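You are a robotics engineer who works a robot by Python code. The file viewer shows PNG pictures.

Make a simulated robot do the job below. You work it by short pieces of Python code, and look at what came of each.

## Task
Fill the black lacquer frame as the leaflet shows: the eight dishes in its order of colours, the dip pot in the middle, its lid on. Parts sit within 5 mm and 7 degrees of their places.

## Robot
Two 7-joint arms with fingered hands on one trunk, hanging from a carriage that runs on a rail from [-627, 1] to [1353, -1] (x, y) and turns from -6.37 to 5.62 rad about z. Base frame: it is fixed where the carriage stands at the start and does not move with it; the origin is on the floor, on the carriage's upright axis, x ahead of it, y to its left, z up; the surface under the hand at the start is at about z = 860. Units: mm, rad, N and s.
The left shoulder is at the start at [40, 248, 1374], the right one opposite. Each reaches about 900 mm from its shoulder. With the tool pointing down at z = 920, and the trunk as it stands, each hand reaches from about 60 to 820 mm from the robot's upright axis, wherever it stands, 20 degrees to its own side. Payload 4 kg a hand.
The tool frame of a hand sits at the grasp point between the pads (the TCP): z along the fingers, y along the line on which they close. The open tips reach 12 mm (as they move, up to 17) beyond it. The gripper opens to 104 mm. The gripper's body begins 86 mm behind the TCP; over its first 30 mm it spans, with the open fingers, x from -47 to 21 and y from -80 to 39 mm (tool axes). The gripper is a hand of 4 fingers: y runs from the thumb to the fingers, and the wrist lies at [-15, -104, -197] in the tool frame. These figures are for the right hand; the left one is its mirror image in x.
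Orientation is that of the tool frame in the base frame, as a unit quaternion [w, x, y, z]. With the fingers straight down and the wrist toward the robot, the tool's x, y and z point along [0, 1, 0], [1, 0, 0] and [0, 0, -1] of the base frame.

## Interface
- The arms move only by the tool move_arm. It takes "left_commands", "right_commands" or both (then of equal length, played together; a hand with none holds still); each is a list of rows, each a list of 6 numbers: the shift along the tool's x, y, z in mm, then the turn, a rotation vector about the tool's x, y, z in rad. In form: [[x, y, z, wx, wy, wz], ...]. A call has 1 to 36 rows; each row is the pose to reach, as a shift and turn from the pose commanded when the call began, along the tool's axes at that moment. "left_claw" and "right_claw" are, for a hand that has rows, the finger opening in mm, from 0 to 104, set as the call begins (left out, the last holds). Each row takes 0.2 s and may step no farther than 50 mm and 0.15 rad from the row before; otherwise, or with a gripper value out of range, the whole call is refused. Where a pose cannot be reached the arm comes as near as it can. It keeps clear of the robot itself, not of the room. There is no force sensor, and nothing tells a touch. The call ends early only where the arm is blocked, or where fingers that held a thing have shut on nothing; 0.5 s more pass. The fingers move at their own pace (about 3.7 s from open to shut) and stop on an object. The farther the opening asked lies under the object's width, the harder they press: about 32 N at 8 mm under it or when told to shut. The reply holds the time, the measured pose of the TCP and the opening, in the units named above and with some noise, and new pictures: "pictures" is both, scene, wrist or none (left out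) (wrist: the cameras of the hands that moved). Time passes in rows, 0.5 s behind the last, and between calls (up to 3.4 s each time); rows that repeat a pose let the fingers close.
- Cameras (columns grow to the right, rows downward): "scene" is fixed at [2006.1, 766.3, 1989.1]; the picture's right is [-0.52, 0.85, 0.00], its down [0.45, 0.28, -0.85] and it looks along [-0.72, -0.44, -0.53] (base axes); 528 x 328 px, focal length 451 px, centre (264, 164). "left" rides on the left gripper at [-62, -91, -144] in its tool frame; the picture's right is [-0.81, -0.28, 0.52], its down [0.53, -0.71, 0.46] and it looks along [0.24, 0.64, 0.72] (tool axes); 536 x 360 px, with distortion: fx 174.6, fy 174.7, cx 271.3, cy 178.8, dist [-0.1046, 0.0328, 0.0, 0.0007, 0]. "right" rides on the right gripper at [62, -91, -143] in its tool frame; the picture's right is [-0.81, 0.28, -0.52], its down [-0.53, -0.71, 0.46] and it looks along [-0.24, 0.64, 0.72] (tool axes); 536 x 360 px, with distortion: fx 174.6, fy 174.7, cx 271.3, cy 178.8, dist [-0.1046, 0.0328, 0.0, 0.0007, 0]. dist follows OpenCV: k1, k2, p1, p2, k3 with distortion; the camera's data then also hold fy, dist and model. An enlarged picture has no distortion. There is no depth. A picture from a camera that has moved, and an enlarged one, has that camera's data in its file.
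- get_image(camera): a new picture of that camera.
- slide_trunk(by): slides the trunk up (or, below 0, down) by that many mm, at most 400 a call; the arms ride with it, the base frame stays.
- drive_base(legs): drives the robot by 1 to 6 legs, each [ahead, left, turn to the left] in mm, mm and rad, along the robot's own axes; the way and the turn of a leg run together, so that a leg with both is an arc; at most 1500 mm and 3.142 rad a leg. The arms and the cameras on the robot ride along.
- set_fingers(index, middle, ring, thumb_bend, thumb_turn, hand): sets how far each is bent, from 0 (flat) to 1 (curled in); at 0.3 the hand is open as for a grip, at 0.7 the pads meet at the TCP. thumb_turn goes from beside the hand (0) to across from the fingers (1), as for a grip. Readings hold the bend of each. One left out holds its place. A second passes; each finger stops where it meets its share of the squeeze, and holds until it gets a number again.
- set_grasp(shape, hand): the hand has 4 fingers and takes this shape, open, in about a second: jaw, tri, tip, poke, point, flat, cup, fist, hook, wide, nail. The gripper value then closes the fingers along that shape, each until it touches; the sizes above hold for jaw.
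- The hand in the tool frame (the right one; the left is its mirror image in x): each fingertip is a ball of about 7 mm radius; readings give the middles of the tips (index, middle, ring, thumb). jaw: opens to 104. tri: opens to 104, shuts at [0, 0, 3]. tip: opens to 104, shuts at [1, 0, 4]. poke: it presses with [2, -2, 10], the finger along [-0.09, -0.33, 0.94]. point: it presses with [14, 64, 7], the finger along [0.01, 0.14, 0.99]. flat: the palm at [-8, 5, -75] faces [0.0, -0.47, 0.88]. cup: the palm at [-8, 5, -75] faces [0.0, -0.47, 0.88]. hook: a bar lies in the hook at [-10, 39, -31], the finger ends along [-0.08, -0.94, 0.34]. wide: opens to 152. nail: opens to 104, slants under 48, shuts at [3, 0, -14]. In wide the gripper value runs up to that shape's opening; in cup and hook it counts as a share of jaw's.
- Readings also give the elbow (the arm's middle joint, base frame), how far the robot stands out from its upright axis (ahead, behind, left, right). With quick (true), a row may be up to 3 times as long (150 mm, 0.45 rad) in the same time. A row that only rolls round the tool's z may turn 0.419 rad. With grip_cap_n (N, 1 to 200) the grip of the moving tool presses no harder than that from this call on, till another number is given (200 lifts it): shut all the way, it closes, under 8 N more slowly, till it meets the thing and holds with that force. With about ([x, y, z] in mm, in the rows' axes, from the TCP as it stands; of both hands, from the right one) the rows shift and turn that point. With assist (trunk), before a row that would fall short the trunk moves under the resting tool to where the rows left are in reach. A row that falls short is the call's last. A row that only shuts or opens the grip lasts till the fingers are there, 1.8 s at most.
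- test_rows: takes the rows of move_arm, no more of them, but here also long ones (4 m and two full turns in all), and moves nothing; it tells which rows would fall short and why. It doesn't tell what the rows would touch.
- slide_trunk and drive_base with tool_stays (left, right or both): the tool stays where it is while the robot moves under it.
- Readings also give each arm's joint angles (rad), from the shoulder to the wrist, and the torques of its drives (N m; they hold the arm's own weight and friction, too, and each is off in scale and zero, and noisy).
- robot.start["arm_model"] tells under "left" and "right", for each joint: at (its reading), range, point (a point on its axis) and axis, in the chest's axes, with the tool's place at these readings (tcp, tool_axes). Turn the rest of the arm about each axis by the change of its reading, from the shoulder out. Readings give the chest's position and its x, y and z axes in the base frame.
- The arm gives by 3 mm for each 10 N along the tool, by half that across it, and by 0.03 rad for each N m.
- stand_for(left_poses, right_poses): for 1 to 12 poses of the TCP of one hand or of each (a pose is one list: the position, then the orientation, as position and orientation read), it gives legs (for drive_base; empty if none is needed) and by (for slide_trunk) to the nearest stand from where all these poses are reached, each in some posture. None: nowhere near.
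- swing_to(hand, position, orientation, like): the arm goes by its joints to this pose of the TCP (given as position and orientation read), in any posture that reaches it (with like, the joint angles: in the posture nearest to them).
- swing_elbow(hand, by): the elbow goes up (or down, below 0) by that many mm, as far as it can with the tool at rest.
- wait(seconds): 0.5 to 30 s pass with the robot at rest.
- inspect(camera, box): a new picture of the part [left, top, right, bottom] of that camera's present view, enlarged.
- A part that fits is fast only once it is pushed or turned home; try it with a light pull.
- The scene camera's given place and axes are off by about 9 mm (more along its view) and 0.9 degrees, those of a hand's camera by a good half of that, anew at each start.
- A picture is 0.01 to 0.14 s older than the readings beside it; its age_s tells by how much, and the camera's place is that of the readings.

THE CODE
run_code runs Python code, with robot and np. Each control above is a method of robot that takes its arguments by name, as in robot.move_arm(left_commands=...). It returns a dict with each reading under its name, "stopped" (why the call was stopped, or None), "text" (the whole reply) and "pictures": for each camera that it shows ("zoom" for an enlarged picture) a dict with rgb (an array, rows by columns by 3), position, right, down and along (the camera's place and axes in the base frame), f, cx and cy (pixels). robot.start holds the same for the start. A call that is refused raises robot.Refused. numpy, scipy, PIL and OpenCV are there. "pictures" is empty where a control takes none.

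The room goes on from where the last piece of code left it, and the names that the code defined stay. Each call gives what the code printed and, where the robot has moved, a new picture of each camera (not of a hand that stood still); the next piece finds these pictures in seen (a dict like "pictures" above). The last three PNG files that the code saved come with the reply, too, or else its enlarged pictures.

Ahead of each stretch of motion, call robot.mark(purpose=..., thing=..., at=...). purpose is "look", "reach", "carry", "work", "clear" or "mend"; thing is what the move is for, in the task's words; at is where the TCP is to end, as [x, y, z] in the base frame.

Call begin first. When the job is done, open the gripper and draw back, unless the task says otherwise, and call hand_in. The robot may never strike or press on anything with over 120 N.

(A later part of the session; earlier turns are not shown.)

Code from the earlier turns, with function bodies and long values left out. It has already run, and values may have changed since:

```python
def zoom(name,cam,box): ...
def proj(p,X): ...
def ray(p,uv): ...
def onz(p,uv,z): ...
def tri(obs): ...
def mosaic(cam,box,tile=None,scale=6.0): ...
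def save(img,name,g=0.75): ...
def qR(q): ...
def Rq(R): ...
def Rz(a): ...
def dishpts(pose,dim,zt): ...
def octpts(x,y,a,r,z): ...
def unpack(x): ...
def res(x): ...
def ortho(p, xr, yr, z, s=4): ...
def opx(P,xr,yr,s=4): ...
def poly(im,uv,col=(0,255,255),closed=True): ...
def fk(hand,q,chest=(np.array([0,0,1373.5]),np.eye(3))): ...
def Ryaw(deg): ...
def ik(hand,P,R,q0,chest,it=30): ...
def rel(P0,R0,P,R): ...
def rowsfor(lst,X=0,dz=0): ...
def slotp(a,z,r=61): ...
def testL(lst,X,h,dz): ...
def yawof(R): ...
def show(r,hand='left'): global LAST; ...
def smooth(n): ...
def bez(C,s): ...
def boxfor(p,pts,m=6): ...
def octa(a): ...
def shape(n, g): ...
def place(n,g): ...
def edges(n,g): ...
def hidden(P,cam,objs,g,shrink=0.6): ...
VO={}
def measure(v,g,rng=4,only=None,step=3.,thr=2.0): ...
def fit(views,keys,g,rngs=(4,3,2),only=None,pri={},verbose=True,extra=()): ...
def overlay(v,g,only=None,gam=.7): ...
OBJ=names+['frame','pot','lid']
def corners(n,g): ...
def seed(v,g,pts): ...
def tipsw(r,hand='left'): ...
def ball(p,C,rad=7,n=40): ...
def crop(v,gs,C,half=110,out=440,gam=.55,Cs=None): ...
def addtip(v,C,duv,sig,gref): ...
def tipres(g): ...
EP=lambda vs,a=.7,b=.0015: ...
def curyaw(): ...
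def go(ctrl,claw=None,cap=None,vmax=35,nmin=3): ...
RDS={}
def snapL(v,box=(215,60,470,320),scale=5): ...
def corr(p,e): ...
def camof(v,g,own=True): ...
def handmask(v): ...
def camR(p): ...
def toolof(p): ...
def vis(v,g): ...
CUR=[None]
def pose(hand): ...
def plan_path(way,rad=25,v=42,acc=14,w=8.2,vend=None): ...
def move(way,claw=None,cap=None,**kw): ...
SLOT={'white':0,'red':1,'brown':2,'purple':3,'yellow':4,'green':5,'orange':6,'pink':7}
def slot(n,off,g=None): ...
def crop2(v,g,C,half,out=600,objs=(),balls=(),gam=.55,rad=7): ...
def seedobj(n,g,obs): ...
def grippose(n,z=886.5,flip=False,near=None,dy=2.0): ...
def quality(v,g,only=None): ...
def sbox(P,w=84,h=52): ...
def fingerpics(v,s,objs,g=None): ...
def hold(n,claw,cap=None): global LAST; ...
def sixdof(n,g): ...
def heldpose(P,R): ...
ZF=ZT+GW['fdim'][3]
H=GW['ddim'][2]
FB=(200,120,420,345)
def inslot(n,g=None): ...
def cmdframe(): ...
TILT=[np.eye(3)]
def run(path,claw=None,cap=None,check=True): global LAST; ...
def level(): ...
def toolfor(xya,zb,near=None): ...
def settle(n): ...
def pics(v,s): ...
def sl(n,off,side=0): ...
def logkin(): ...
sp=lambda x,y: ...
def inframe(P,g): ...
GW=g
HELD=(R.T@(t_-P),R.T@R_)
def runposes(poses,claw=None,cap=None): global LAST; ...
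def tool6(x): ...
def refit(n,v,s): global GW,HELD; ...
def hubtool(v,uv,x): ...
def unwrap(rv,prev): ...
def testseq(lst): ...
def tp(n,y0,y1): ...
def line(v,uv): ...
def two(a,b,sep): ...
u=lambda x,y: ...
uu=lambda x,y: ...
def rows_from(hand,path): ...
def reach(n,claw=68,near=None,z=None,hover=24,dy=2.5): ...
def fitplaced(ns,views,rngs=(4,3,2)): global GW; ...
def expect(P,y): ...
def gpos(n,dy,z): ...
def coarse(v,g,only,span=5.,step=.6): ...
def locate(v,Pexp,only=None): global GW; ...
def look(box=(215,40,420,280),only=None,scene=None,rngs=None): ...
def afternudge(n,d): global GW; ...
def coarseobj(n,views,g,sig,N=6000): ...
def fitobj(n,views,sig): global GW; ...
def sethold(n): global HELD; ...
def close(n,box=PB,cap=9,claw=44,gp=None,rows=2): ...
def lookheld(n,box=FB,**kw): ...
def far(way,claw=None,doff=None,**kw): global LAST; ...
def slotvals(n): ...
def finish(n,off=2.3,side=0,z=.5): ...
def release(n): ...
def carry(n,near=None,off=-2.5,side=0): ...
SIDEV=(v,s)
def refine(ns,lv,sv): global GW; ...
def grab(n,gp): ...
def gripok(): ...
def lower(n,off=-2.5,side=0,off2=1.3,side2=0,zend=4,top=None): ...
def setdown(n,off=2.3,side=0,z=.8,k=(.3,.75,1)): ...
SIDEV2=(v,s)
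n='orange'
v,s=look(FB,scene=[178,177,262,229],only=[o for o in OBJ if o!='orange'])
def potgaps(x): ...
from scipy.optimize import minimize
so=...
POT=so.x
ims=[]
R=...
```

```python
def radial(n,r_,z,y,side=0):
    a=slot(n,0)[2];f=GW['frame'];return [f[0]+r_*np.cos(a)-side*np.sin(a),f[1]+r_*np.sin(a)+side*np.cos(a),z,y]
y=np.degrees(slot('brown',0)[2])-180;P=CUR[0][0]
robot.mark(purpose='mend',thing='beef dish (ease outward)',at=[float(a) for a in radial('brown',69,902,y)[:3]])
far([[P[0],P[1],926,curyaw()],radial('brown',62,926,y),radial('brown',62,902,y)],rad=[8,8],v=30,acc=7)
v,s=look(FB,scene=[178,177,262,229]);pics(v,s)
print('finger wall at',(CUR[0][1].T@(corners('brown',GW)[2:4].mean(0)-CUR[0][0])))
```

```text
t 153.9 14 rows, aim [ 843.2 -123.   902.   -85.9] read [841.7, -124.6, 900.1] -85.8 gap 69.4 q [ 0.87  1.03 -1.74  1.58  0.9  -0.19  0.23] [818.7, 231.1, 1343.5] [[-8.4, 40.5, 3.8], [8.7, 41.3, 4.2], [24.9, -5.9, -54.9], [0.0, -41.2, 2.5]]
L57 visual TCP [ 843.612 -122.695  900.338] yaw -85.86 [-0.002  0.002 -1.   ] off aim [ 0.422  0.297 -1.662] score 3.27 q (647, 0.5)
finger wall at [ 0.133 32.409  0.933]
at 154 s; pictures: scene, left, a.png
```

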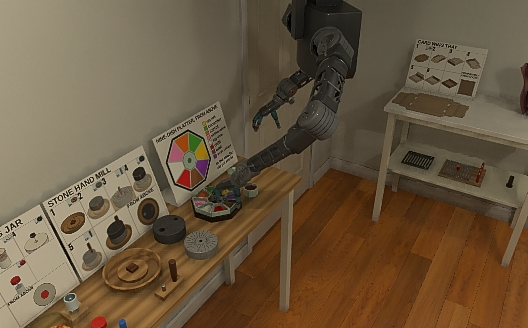

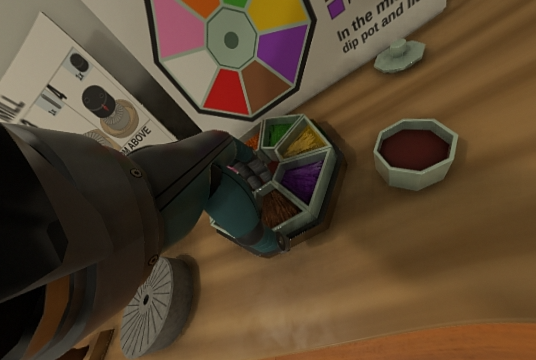

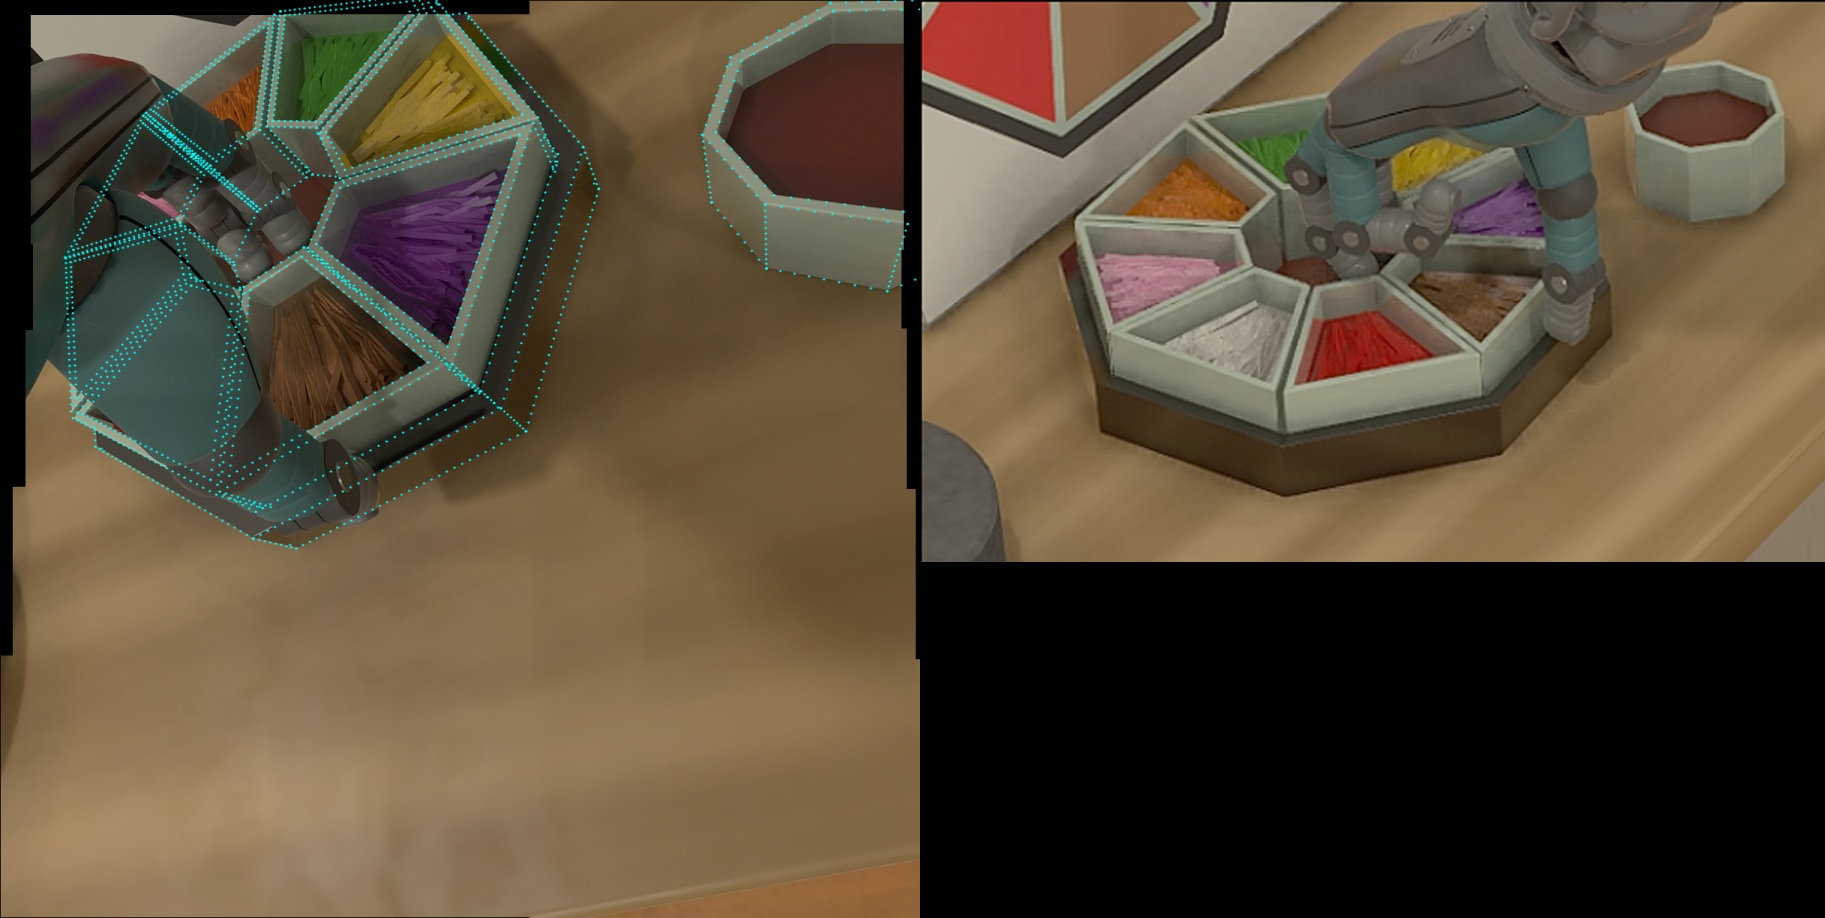

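```python
P,R=CUR[0];TILT[0]=Ryaw(yawof(R)).T@R
move([radial('brown',69.1,P[2],curyaw(),.1)],v=3,acc=2)
GW['brown'][:2]=sl('brown',2.4,-.3)[:2]
v,s=look(FB,scene=[178,177,262,229],only=[o for o in OBJ if o!='brown'])
fitobj('brown',[v,s],[.8,.8,.015,.1,.002,.002])
refine(list(SLOT),[v],[s]);CUR[0]=vis(v,GW);pics(v,s)
```

```text
t 155.1 5 rows, aim [ 842.6 -115.9  900.3  -85.9] read [841.7, -118.9, 902.3] -85.8 gap 69.4 q [ 0.86  1.04 -1.74  1.59  0.9  -0.19  0.24]
L58 visual TCP [ 842.991 -117.197  900.921] yaw -85.90 [-0.002  0.001 -1.   ] off aim [ 0.407 -1.281  0.583] score 3.47 q (592, 0.5)
brown [ 843.991 -124.865    1.648  865.717    0.001   -0.   ] change [ 0.391 -0.339 -0.     0.052 -0.    -0.   ] [(41, 0.75), (63, 0.27)]
white: out 2.45 side -0.83 turn -0.57 deg, over floor 0.00, tilt [ 0. -0.]
red: out 2.42 side -0.53 turn 0.49 deg, over floor -0.00, tilt [-0. -0.]
brown: out 2.13 side -0.98 turn 0.53 deg, over floor 0.04, tilt [-0. -0.]
purple: out 1.59 side -0.74 turn 0.45 deg, over floor -0.02, tilt [-0. -0.]
yellow: out 2.02 side -0.88 turn 0.62 deg, over floor 0.05, tilt [-0. -0.]
green: out 3.11 side -0.10 turn -0.16 deg, over floor 0.01, tilt [0. 0.]
orange: out 2.43 side 0.76 turn -0.26 deg, over floor 0.03, tilt [ 0. -0.]
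pink: out 2.97 side 0.06 turn 0.09 deg, over floor 0.00, tilt [ 0. -0.]
[(572, 0.31), (939, 0.24)]
at 155 s; pictures: scene, left, a.png
```

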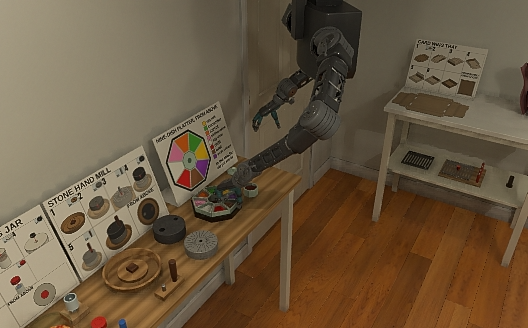

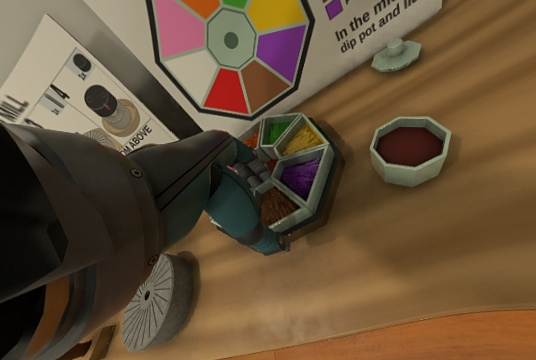

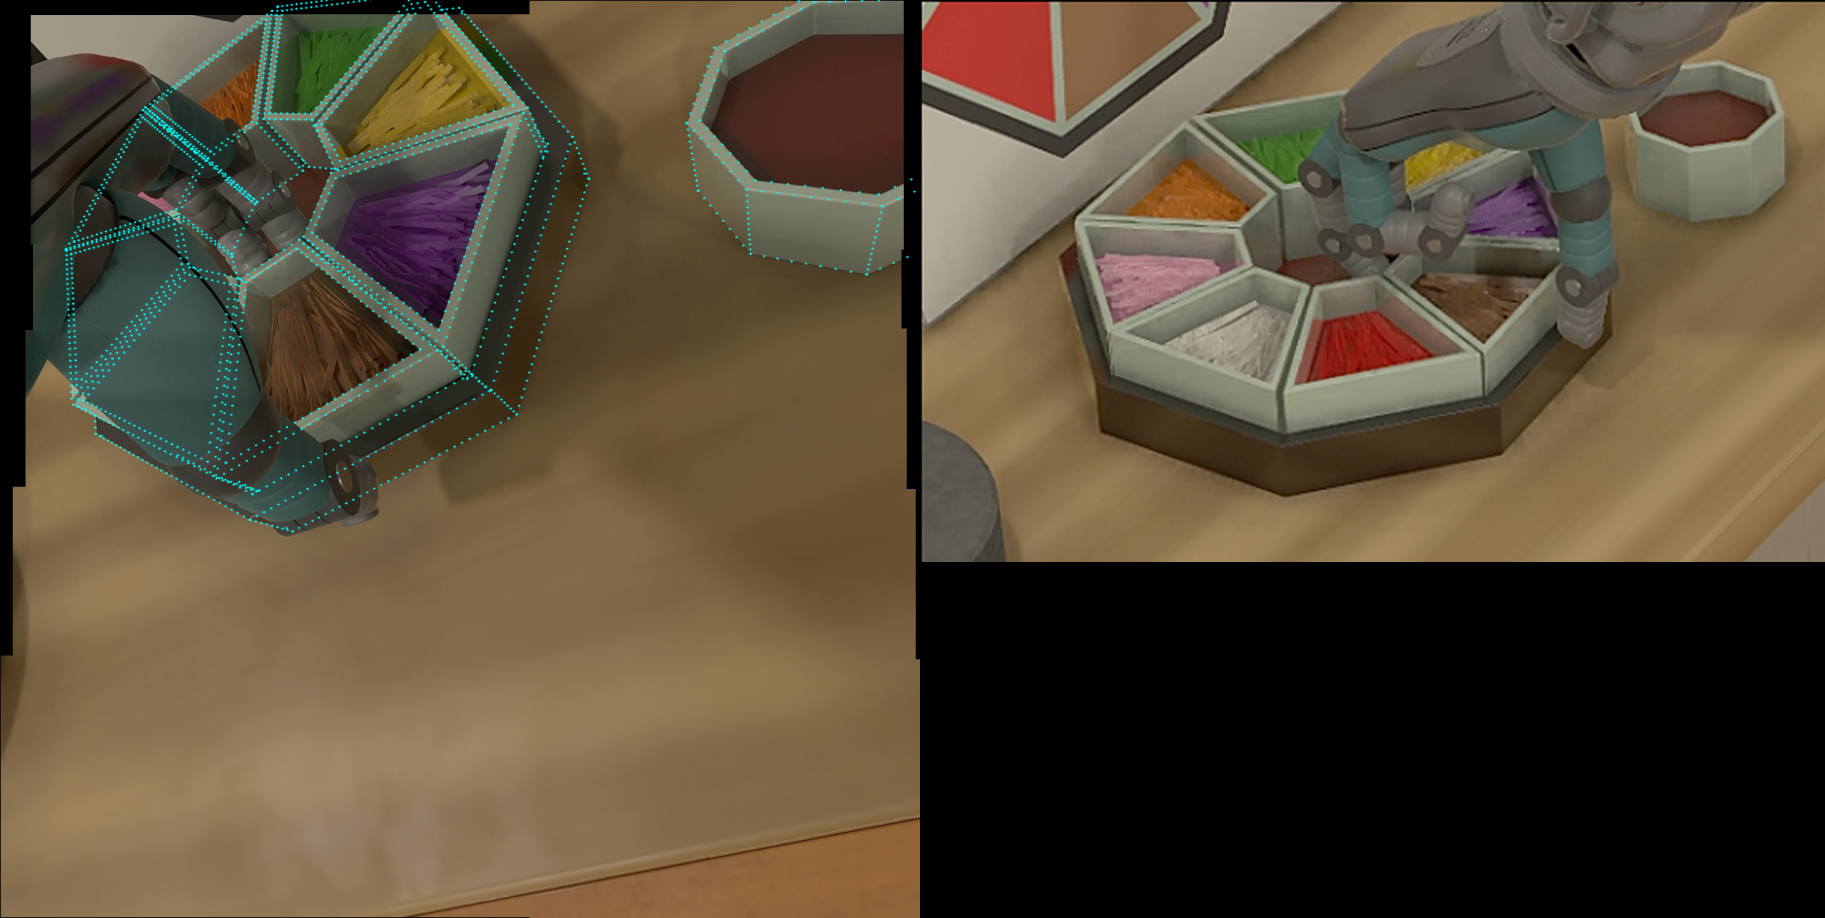

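```python
GW['pot']=np.r_[GW['pot'][:2],GW['pot'][2]-np.pi/4]
gp=grippose('pot',889.3,near=-45,dy=2.0);P=CUR[0][0]
robot.mark(purpose='reach',thing='dip pot',at=[float(a) for a in gp[:3]])
far([[P[0],P[1]-5,930,curyaw()],[gp[0],gp[1],930,gp[3]],[gp[0],gp[1],911,gp[3]]],doff=expect(gp,gp[3]),rad=[10,20],v=40,acc=8)
v,s=look((200,60,440,300),scene=[185,175,269,227]);logkin()
refine(list(SLOT),[v],[s]);CUR[0]=vis(v,GW)
GW=fit([v,s],['pot'],GW,rngs=(3,2),only=['pot']);pics(v,s)
so=minimize(lambda x:np.log(np.exp(-3*potgaps(x)).sum()),GW['frame'],method='Nelder-Mead',options=dict(initial_simplex=GW['frame']+np.vstack([np.zeros(3),np.diag([1,1,.02])])))
POT=so.x;print(POT,POT-GW['frame'],potgaps(POT))
```

```text
t 158.1 13 rows, aim [ 694.6 -116.1  911.   -45.3] read [694.4, -115.2, 910.4] -45.3 gap 69.2 q [ 0.16  0.88 -1.19  1.99 -0.21 -1.04  1.43] [726.1, 278.0, 1248.8] [[-8.4, 40.5, 3.8], [8.7, 41.3, 4.2], [24.9, -5.9, -54.9], [0.0, -41.2, 2.5]]
L59 visual TCP [ 693.962 -115.554  909.741] yaw -45.40 [-0.  0. -1.] off aim [-0.599  0.544 -1.259] score 3.62 q (573, 0.3)
vis-cmd [ 0.286  1.464 -0.153] yaw -45.285776184725876
white: out 2.49 side -0.79 turn -0.61 deg, over floor 0.00, tilt [ 0. -0.]
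red: out 2.39 side -0.50 turn 0.44 deg, over floor 0.00, tilt [-0. -0.]
brown: out 2.64 side -0.52 turn 0.40 deg, over floor 0.00, tilt [-0.  0.]
purple: out 1.55 side -0.98 turn 0.63 deg, over floor -0.00, tilt [-0.  0.]
yellow: out 2.11 side -0.79 turn 0.59 deg, over floor 0.01, tilt [ 0. -0.]
green: out 3.08 side -0.22 turn -0.14 deg, over floor -0.00, tilt [0. 0.]
orange: out 2.35 side 0.70 turn -0.13 deg, over floor 0.00, tilt [ 0. -0.]
pink: out 2.98 side 0.17 turn 0.04 deg, over floor -0.03, tilt [-0. -0.]
[(402, 0.25), (1152, 0.15)]
{'L59': (120, 0.25), 'S59': (164, 0.26)}
pot [ 695.857  -117.3504   -0.7924] +- [0.0407 0.0427 0.0029]
[ 847.964 -185.151    0.072] [ 0.363 -0.317  0.001] [1.595 1.889 2.48  1.475 1.901 2.62  1.548 2.073]
at 158 s; pictures: scene, left, a.png
```

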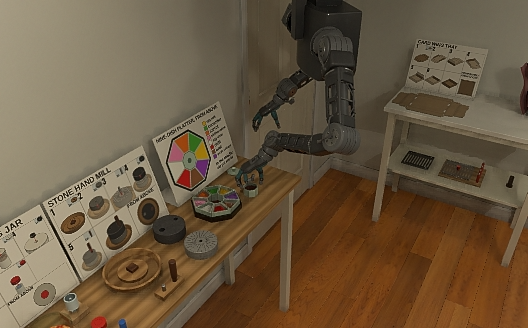

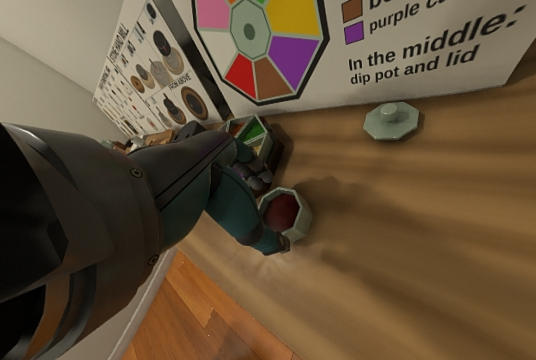

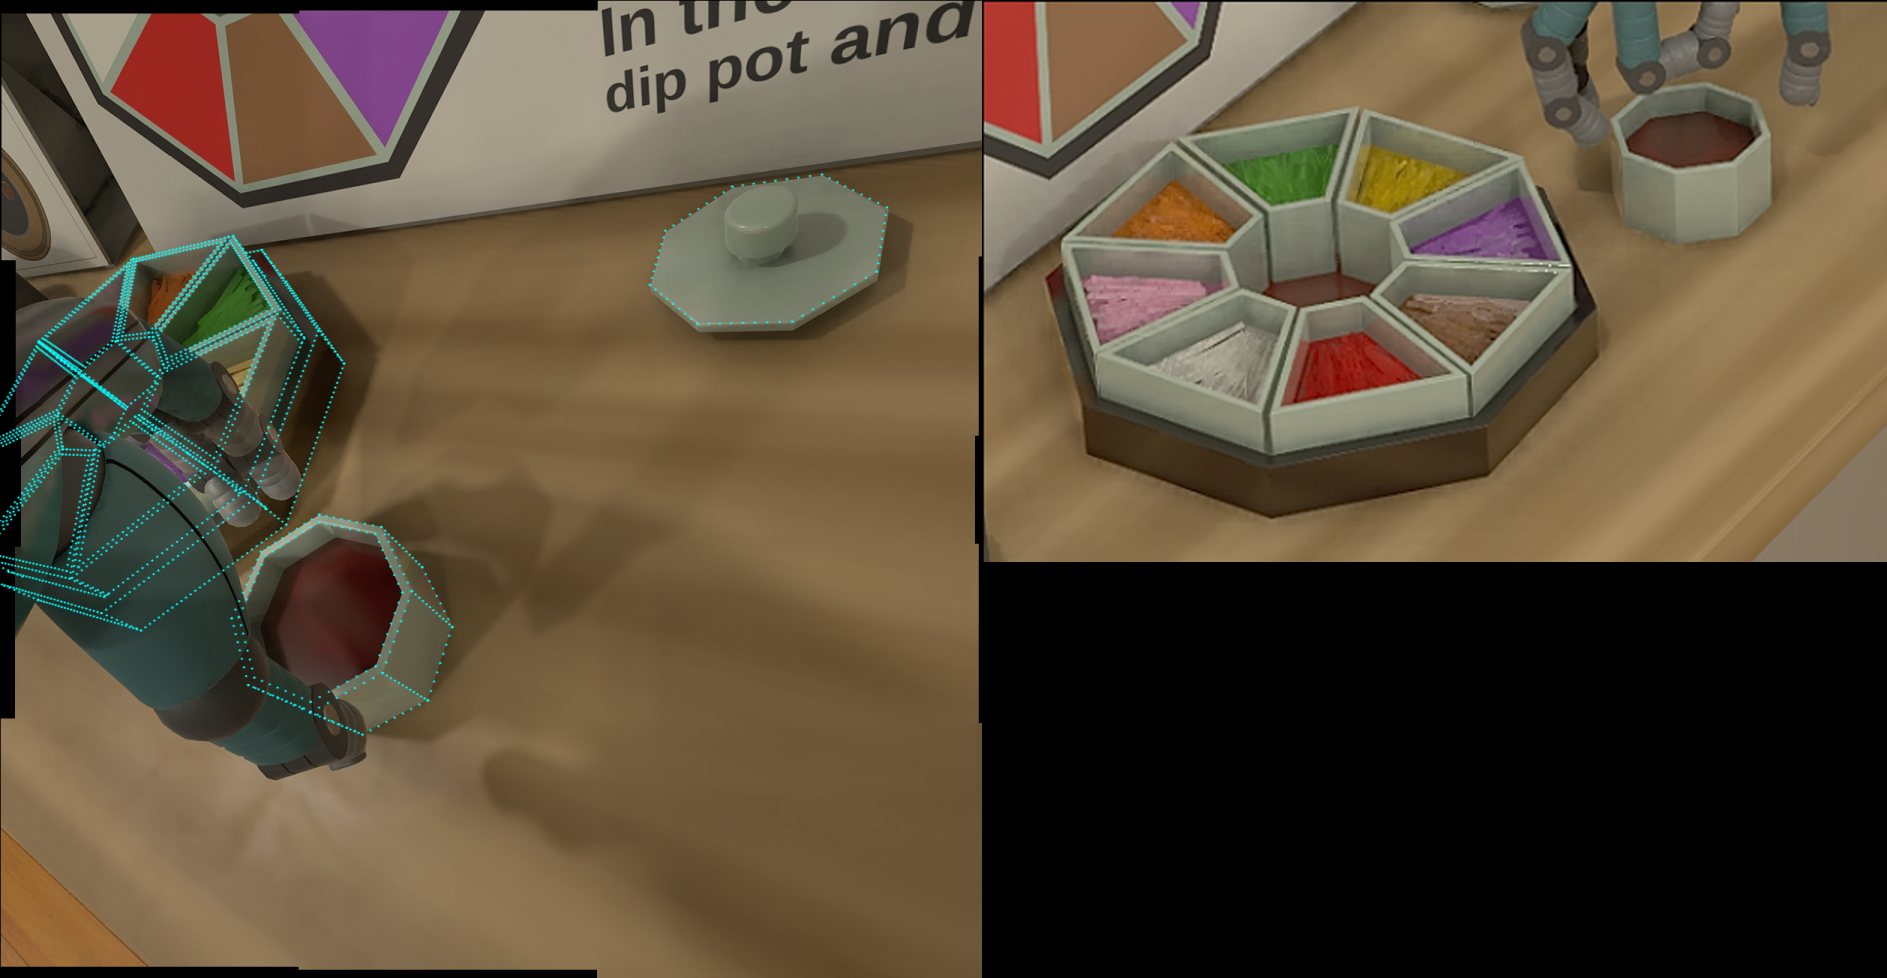

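```python
gp=grippose('pot',889.4,near=-45,dy=2.0);TILT[0]=np.eye(3)
move([[gp[0],gp[1],905,gp[3]],gp],v=10,acc=5,rad=3)
POTB=(200,60,440,300)
v,s=look(POTB,scene=sbox(gp[:3]))
err=CUR[0][0]-gp[:3]
v,s=close('pot',box=POTB,cap=8,rows=3,gp=gp if np.abs(err).max()>.9 else None)
```

```text
t 159.3 5 rows, aim [ 694.5 -115.9  889.4  -45.4] read [695.1, -117.8, 889.4] -45.3 gap 69.2 q [ 0.17  0.85 -1.22  1.92 -0.23 -1.    1.45]
L60 visual TCP [ 694.783 -117.205  888.043] yaw -45.47 [-0.001 -0.002 -1.   ] off aim [ 0.33  -1.279 -1.357] score 3.53 q (524, 0.25)
t 160.8 5 rows, aim [ 694.5 -115.9  889.4  -45.4] read [694.4, -115.4, 890.8] -45.3 gap 53.6 q [ 0.17  0.86 -1.22  1.93 -0.23 -1.    1.45]
L61 visual TCP [ 694.336 -115.803  889.61 ] yaw -45.38 [-0.  0. -1.] off aim [-0.117  0.123  0.21 ] score 3.52 q (464, 0.25)
pot [ 695.339 -116.516   -0.777  857.925   -0.005   -0.005] change [-0.518  0.834  0.015  0.209 -0.005 -0.005] [(83, 0.5), (139, 0.25)]
in hand [ 0.216  1.227 31.684] [ 0.005 -0.006]
[[-9.1, 33.4, 4.4], [8.2, 32.9, 3.7], [24.7, -7.7, -62.0], [-0.3, -36.0, 3.3]]
at 161 s; pictures: scene, left, a.png
```

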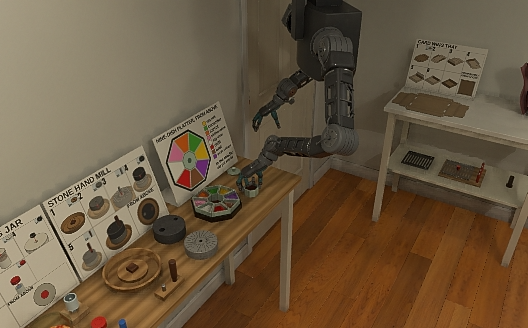

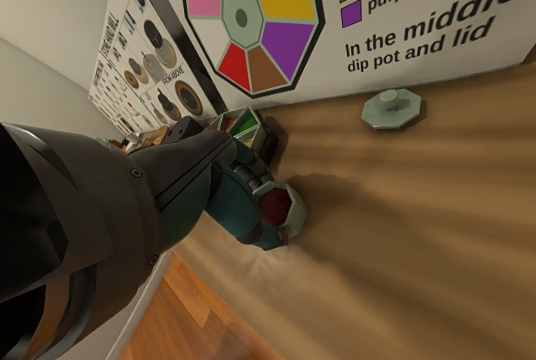

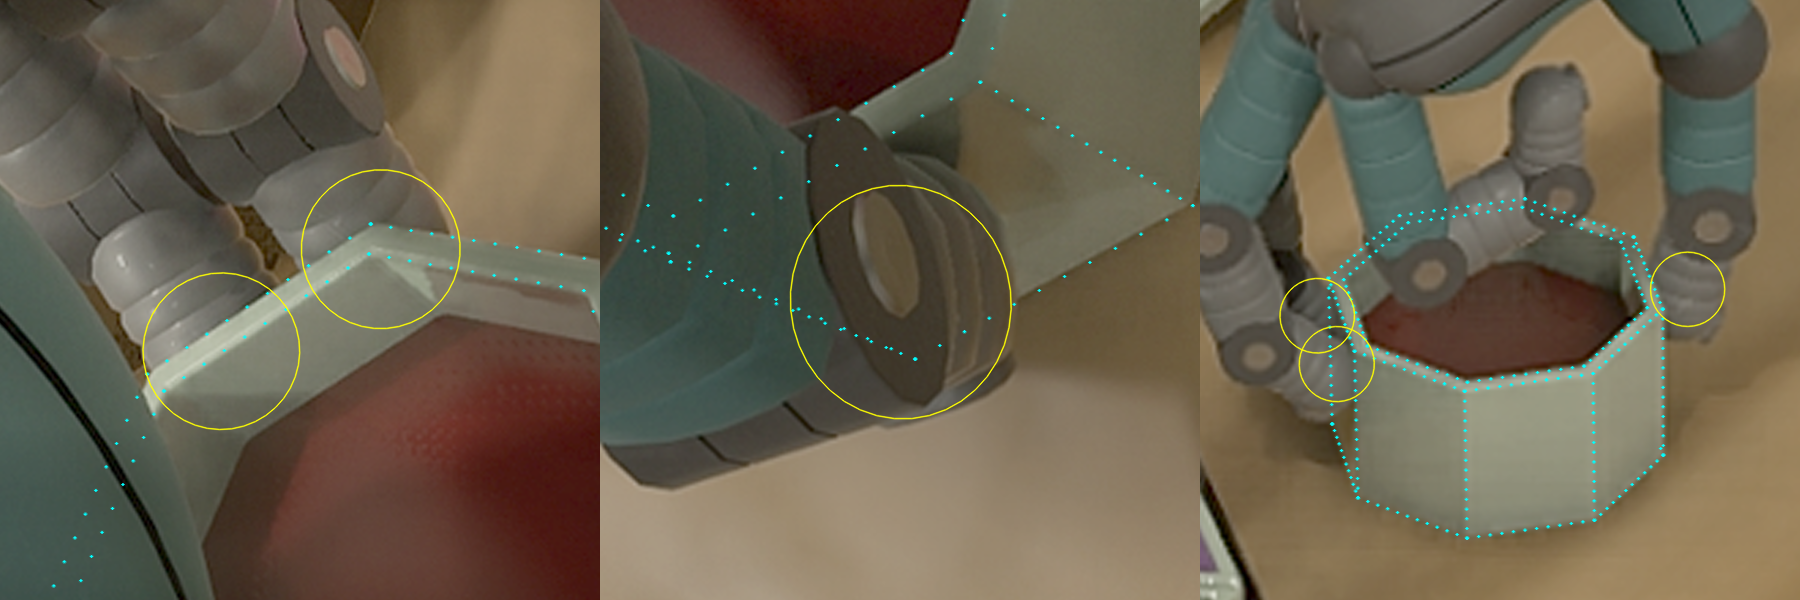

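```python
robot.mark(purpose='carry',thing='dip pot',at=[847,-184,912])
P,R=CUR[0];y=curyaw();TILT[0]=Ryaw(yawof(R)).T@R;h0=HELD[0].copy()
run([[P[0],P[1],P[2]+d,y] for d in (1,3,5)])
v,s=lookheld('pot',box=POTB)
assert np.abs(HELD[0]-h0).max()<1.2 and np.abs(GW['pot'][4:]).max()<.03
PT=np.r_[POT[:2],POT[2]-np.pi/4];TILT[0]=np.eye(3)
tg=toolfor(PT,ZF+H+7);P=CUR[0][0];zc=ZF+H+11+HELD[0][2]
far([[P[0],P[1],zc,curyaw()],[tg[0],tg[1],zc,tg[3]],tg],doff=[-.2,.1,-.1],rad=[14,20],v=20,acc=4)
v,s=lookheld('pot',box=(200,100,420,325));pics(v,s);logkin()
print('off',GW['pot'][:3]-PT,'gaps',potgaps(GW['pot'][:3]),'over rims',GW['pot'][3]-ZF-H)
```

```text
t 161.9 3 rows, aim [ 694.3 -115.8  894.6  -45.4] read [693.8, -116.4, 895.6] -45.6 gap 53.6 q [ 0.17  0.86 -1.21  1.95 -0.22 -1.01  1.45]
L62 visual TCP [ 693.995 -116.625  894.917] yaw -45.41 [-0. -0. -1.] off aim [-0.34  -0.822  0.307] score 3.64 q (448, 0.25)
pot [ 695.038 -117.34    -0.787  863.211   -0.009   -0.006] change [ 0.034  0.017 -0.009 -0.022 -0.004 -0.   ] [(79, 0.5), (132, 0.25)]
in hand [ 0.252  1.239 31.706] [ 0.008 -0.006]
t 166.0 20 rows, aim [ 846.9 -184.5  938.   -41.2] read [845.3, -184.7, 940.5] -41.1 gap 53.6 q [ 0.44  0.84 -1.1   1.72  0.18 -0.92  1.2 ] [767.8, 224.3, 1262.2] [[-9.1, 33.4, 4.4], [8.2, 32.9, 3.7], [24.9, -5.3, -65.8], [-0.3, -36.0, 3.3]]
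L63 visual TCP [ 845.879 -185.472  939.742] yaw -41.03 [-0.004 -0.001 -1.   ] off aim [-0.987 -0.948  1.707] score 3.60 q (806, 0.75)
pot [ 847.016 -186.464   -0.715  907.589   -0.017   -0.004] change [ 0.153 -0.339 -0.005 -0.445 -0.005 -0.001] [(90, 0.5), (137, 0.25)]
in hand [ 0.098  1.578 32.15 ] [ 0.013 -0.007]
vis-cmd [-1.265 -1.132  1.592] yaw -41.2133570297076
off [-0.949 -1.313 -0.002] gaps [2.642 3.483 3.693 1.579 0.828 1.028 0.325 1.91 ] over rims 8.259028659867688
at 166 s; pictures: scene, left, a.png
```

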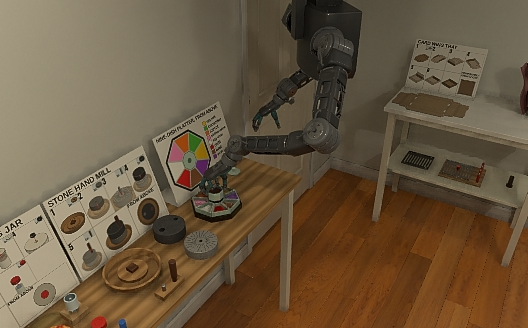

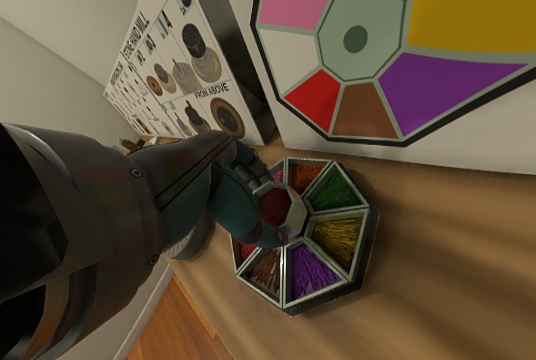

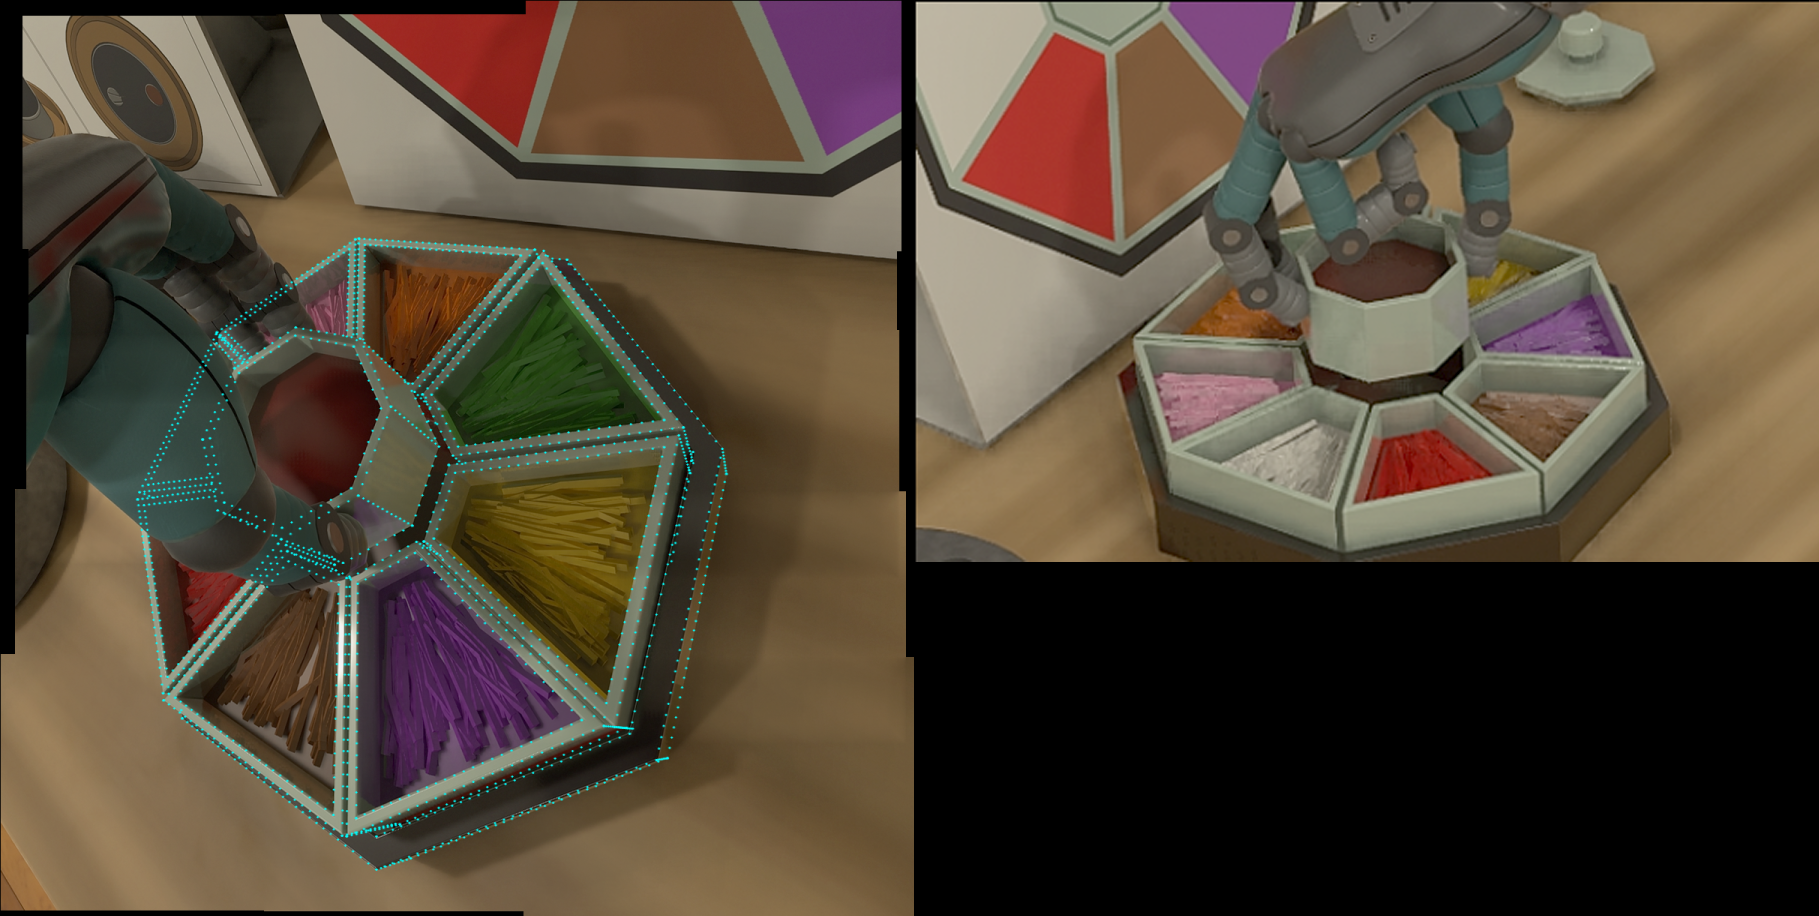

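```python
def bestpot():
    global PT
    so=minimize(lambda x:np.log(np.exp(-3*potgaps(x)).sum()),GW['frame'],method='Nelder-Mead',options=dict(initial_simplex=GW['frame']+np.vstack([np.zeros(3),np.diag([1,1,.02])])))
    PT=np.r_[so.x[:2],so.x[2]-np.pi/4];print('hole',PT,potgaps(PT))
def potstate(): print('off',GW['pot'][:3]-PT,'gaps',potgaps(GW['pot'][:3]),'over rims %.2f'%(GW['pot'][3]-ZF-H),'over floor %.2f'%(GW['pot'][3]-ZF),'tilt',GW['pot'][4:])
VO['S59']=[o for o in OBJ if o!='pot']
refine(list(SLOT),[v],['S59']);CUR[0]=vis(v,GW);fitobj('pot',[v,s],[.8,.8,.015,.6,.02,.012]);sethold('pot');bestpot();potstate()
P,R=CUR[0];TILT[0]=Ryaw(yawof(R)).T@R
move([toolfor(PT,ZF+H+2.3)],v=4,acc=2)
CB=(200,100,420,325)
v,s=lookheld('pot',box=CB);pics(v,s);potstate()
```

```text
white: out 2.50 side -0.78 turn -0.62 deg, over floor 0.00, tilt [ 0. -0.]
red: out 2.45 side -0.46 turn 0.42 deg, over floor 0.01, tilt [-0.  0.]
brown: out 2.60 side -0.42 turn 0.32 deg, over floor -0.00, tilt [-0.001 -0.   ]
purple: out 1.44 side -0.87 turn 0.68 deg, over floor 0.04, tilt [-0. -0.]
yellow: out 2.11 side -0.78 turn 0.43 deg, over floor 0.04, tilt [0.001 0.   ]
green: out 2.94 side -0.25 turn -0.01 deg, over floor -0.00, tilt [-0.  0.]
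orange: out 2.30 side 0.79 turn -0.08 deg, over floor 0.02, tilt [-0.  0.]
pink: out 2.93 side 0.28 turn -0.05 deg, over floor -0.03, tilt [ 0.    -0.001]
[(785, 0.5), (1141, 0.18)]
pot [ 847.031 -186.426   -0.715  907.558   -0.017   -0.004] change [ 0.015  0.038  0.001 -0.03   0.     0.   ] [(89, 0.5), (138, 0.25)]
in hand [ 0.077  1.503 32.063] [ 0.014 -0.006]
hole [ 848.034 -185.177   -0.715] [1.553 1.907 2.476 1.398 1.983 2.537 1.503 1.96 ]
off [-1.003 -1.249  0.   ] gaps [2.624 3.514 3.651 1.445 0.89  0.942 0.321 1.892] over rims 8.23 over floor 41.88 tilt [-0.017 -0.004]
t 167.3 5 rows, aim [ 847.  -184.2  933.7  -41. ] read [847.4, -182.2, 934.3] -41.1 gap 53.6 q [ 0.44  0.83 -1.1   1.7   0.17 -0.9   1.2 ]
L64 visual TCP [ 847.618 -182.891  932.645] yaw -40.99 [-0.003 -0.    -1.   ] off aim [ 0.662  1.326 -1.051] score 3.45 q (779, 0.5)
pot [ 848.771 -183.876   -0.711  900.624   -0.016   -0.007] change [ 0.05  -0.056  0.003  0.046 -0.    -0.003] [(87, 0.5), (116, 0.25)]
in hand [ 0.068  1.577 32.017] [ 0.014 -0.009]
off [0.737 1.301 0.004] gaps [0.695 0.483 1.28  1.164 2.864 3.974 2.705 2.211] over rims 1.29 over floor 34.95 tilt [-0.016 -0.007]
at 167 s; pictures: scene, left, a.png
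```

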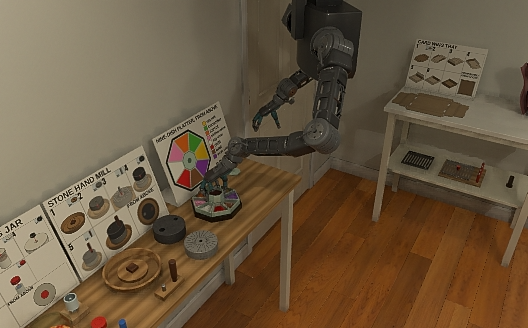

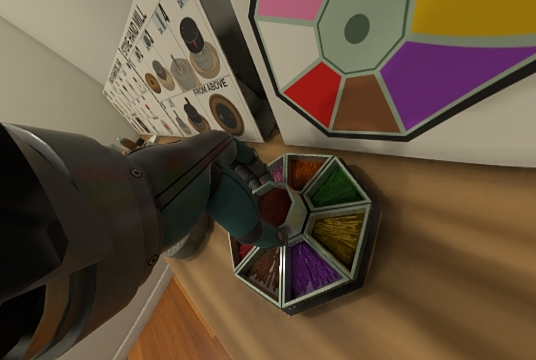

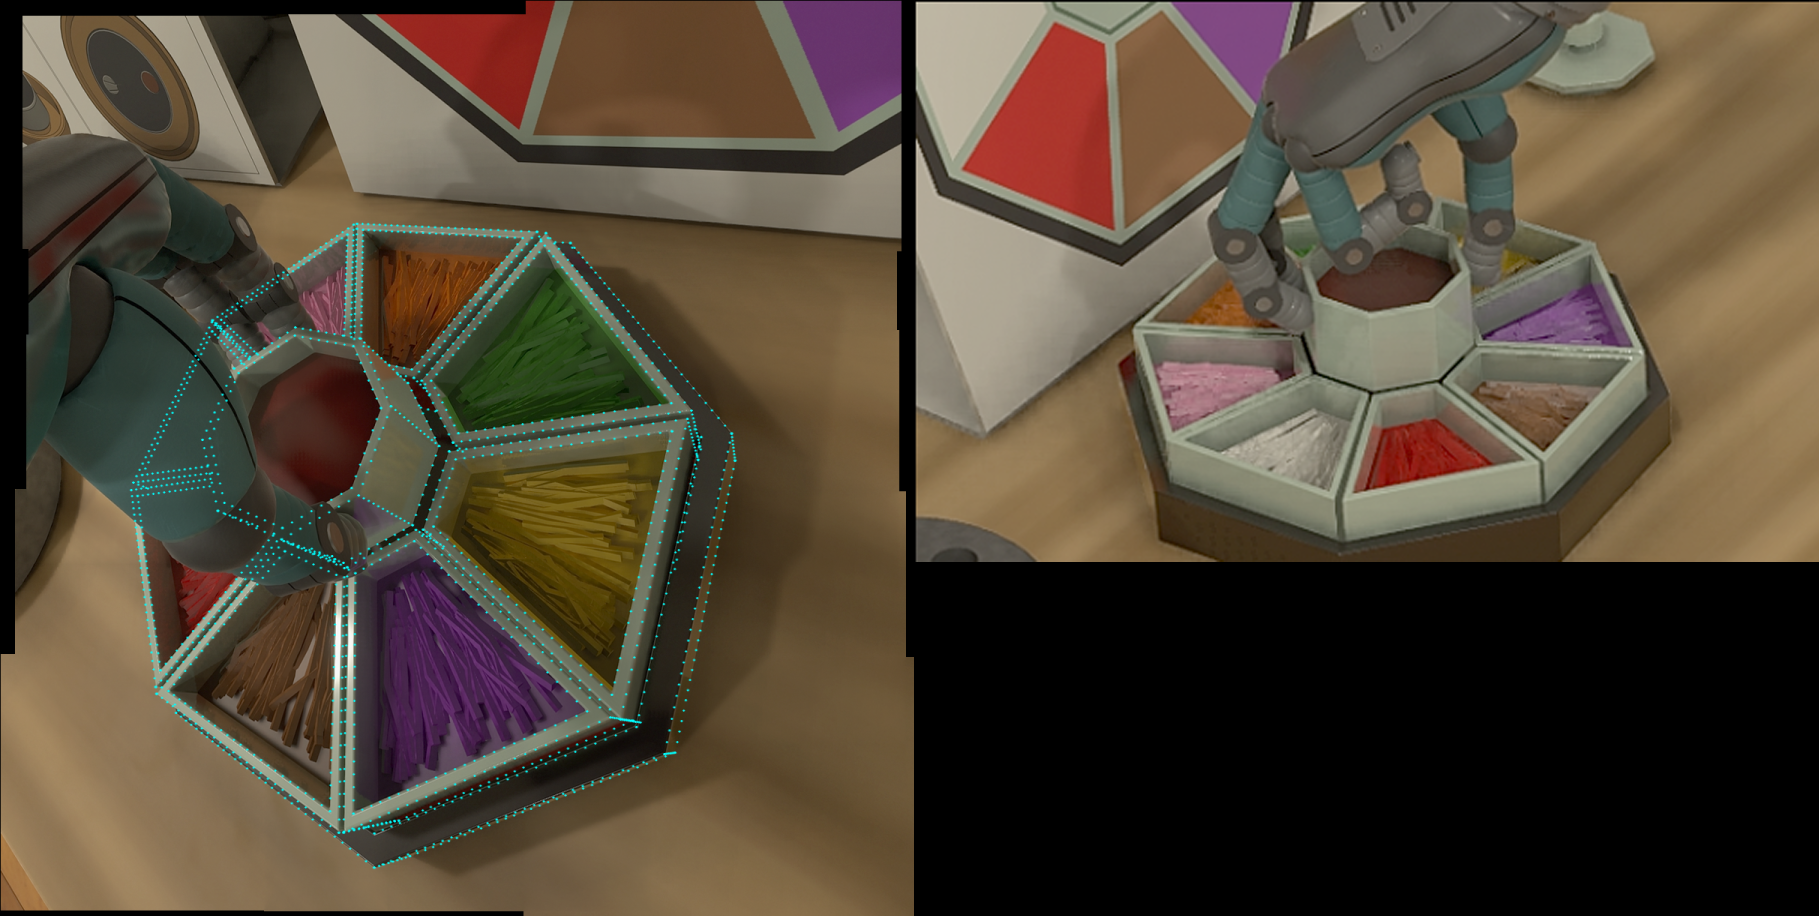

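```python
P,R=CUR[0]
runposes([(P+[-.6,-.95,0],R)])
v,s=lookheld('pot',box=CB);potstate()
if potgaps(GW['pot'][:3]).min()>1.0:
    P,R=CUR[0];d=GW['pot'][3]-ZF-H+3.5
    runposes([(P-[0,0,d*u],R) for u in (.2,.5,.8,1)])
    v,s=lookheld('pot',box=CB);potstate()
pics(v,s)
```

```text
t 167.8 None aim [ 847.018 -183.841  932.645] read [847.0, -184.6, 932.9] gap 53.6
L65 visual TCP [ 847.029 -184.372  932.225] yaw -40.98 [-0.003 -0.    -1.   ] off aim [ 0.011 -0.531 -0.42 ] score 3.38 q (777, 0.5)
pot [ 848.142 -185.285   -0.714  900.204   -0.015   -0.005] change [-0.027  0.074 -0.002 -0.     0.001  0.002] [(85, 0.5), (114, 0.25)]
in hand [ 0.106  1.508 32.018] [ 0.012 -0.007]
off [ 0.107 -0.108  0.002] gaps [1.434 1.938 2.611 1.569 2.1   2.523 1.369 1.789] over rims 0.87 over floor 34.53 tilt [-0.015 -0.005]
t 169.0 None aim [ 847.029 -184.372  927.851] read [848.1, -184.5, 928.4] gap 53.6
L66 visual TCP [ 847.437 -184.886  928.368] yaw -40.98 [-0.003  0.    -1.   ] off aim [ 0.409 -0.514  0.517] score 3.56 q (771, 0.5)
pot [ 848.431 -185.837   -0.71   896.347   -0.016   -0.004] change [-0.133 -0.042  0.003 -0.    -0.002  0.001] [(75, 0.5), (106, 0.25)]
in hand [-0.014  1.435 32.018] [ 0.015 -0.006]
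off [ 0.396 -0.66   0.005] gaps [1.14  2.209 3.222 2.184 2.384 2.257 0.759 1.169] over rims -2.98 over floor 30.67 tilt [-0.016 -0.004]
at 169 s; pictures: scene, left, a.png
```

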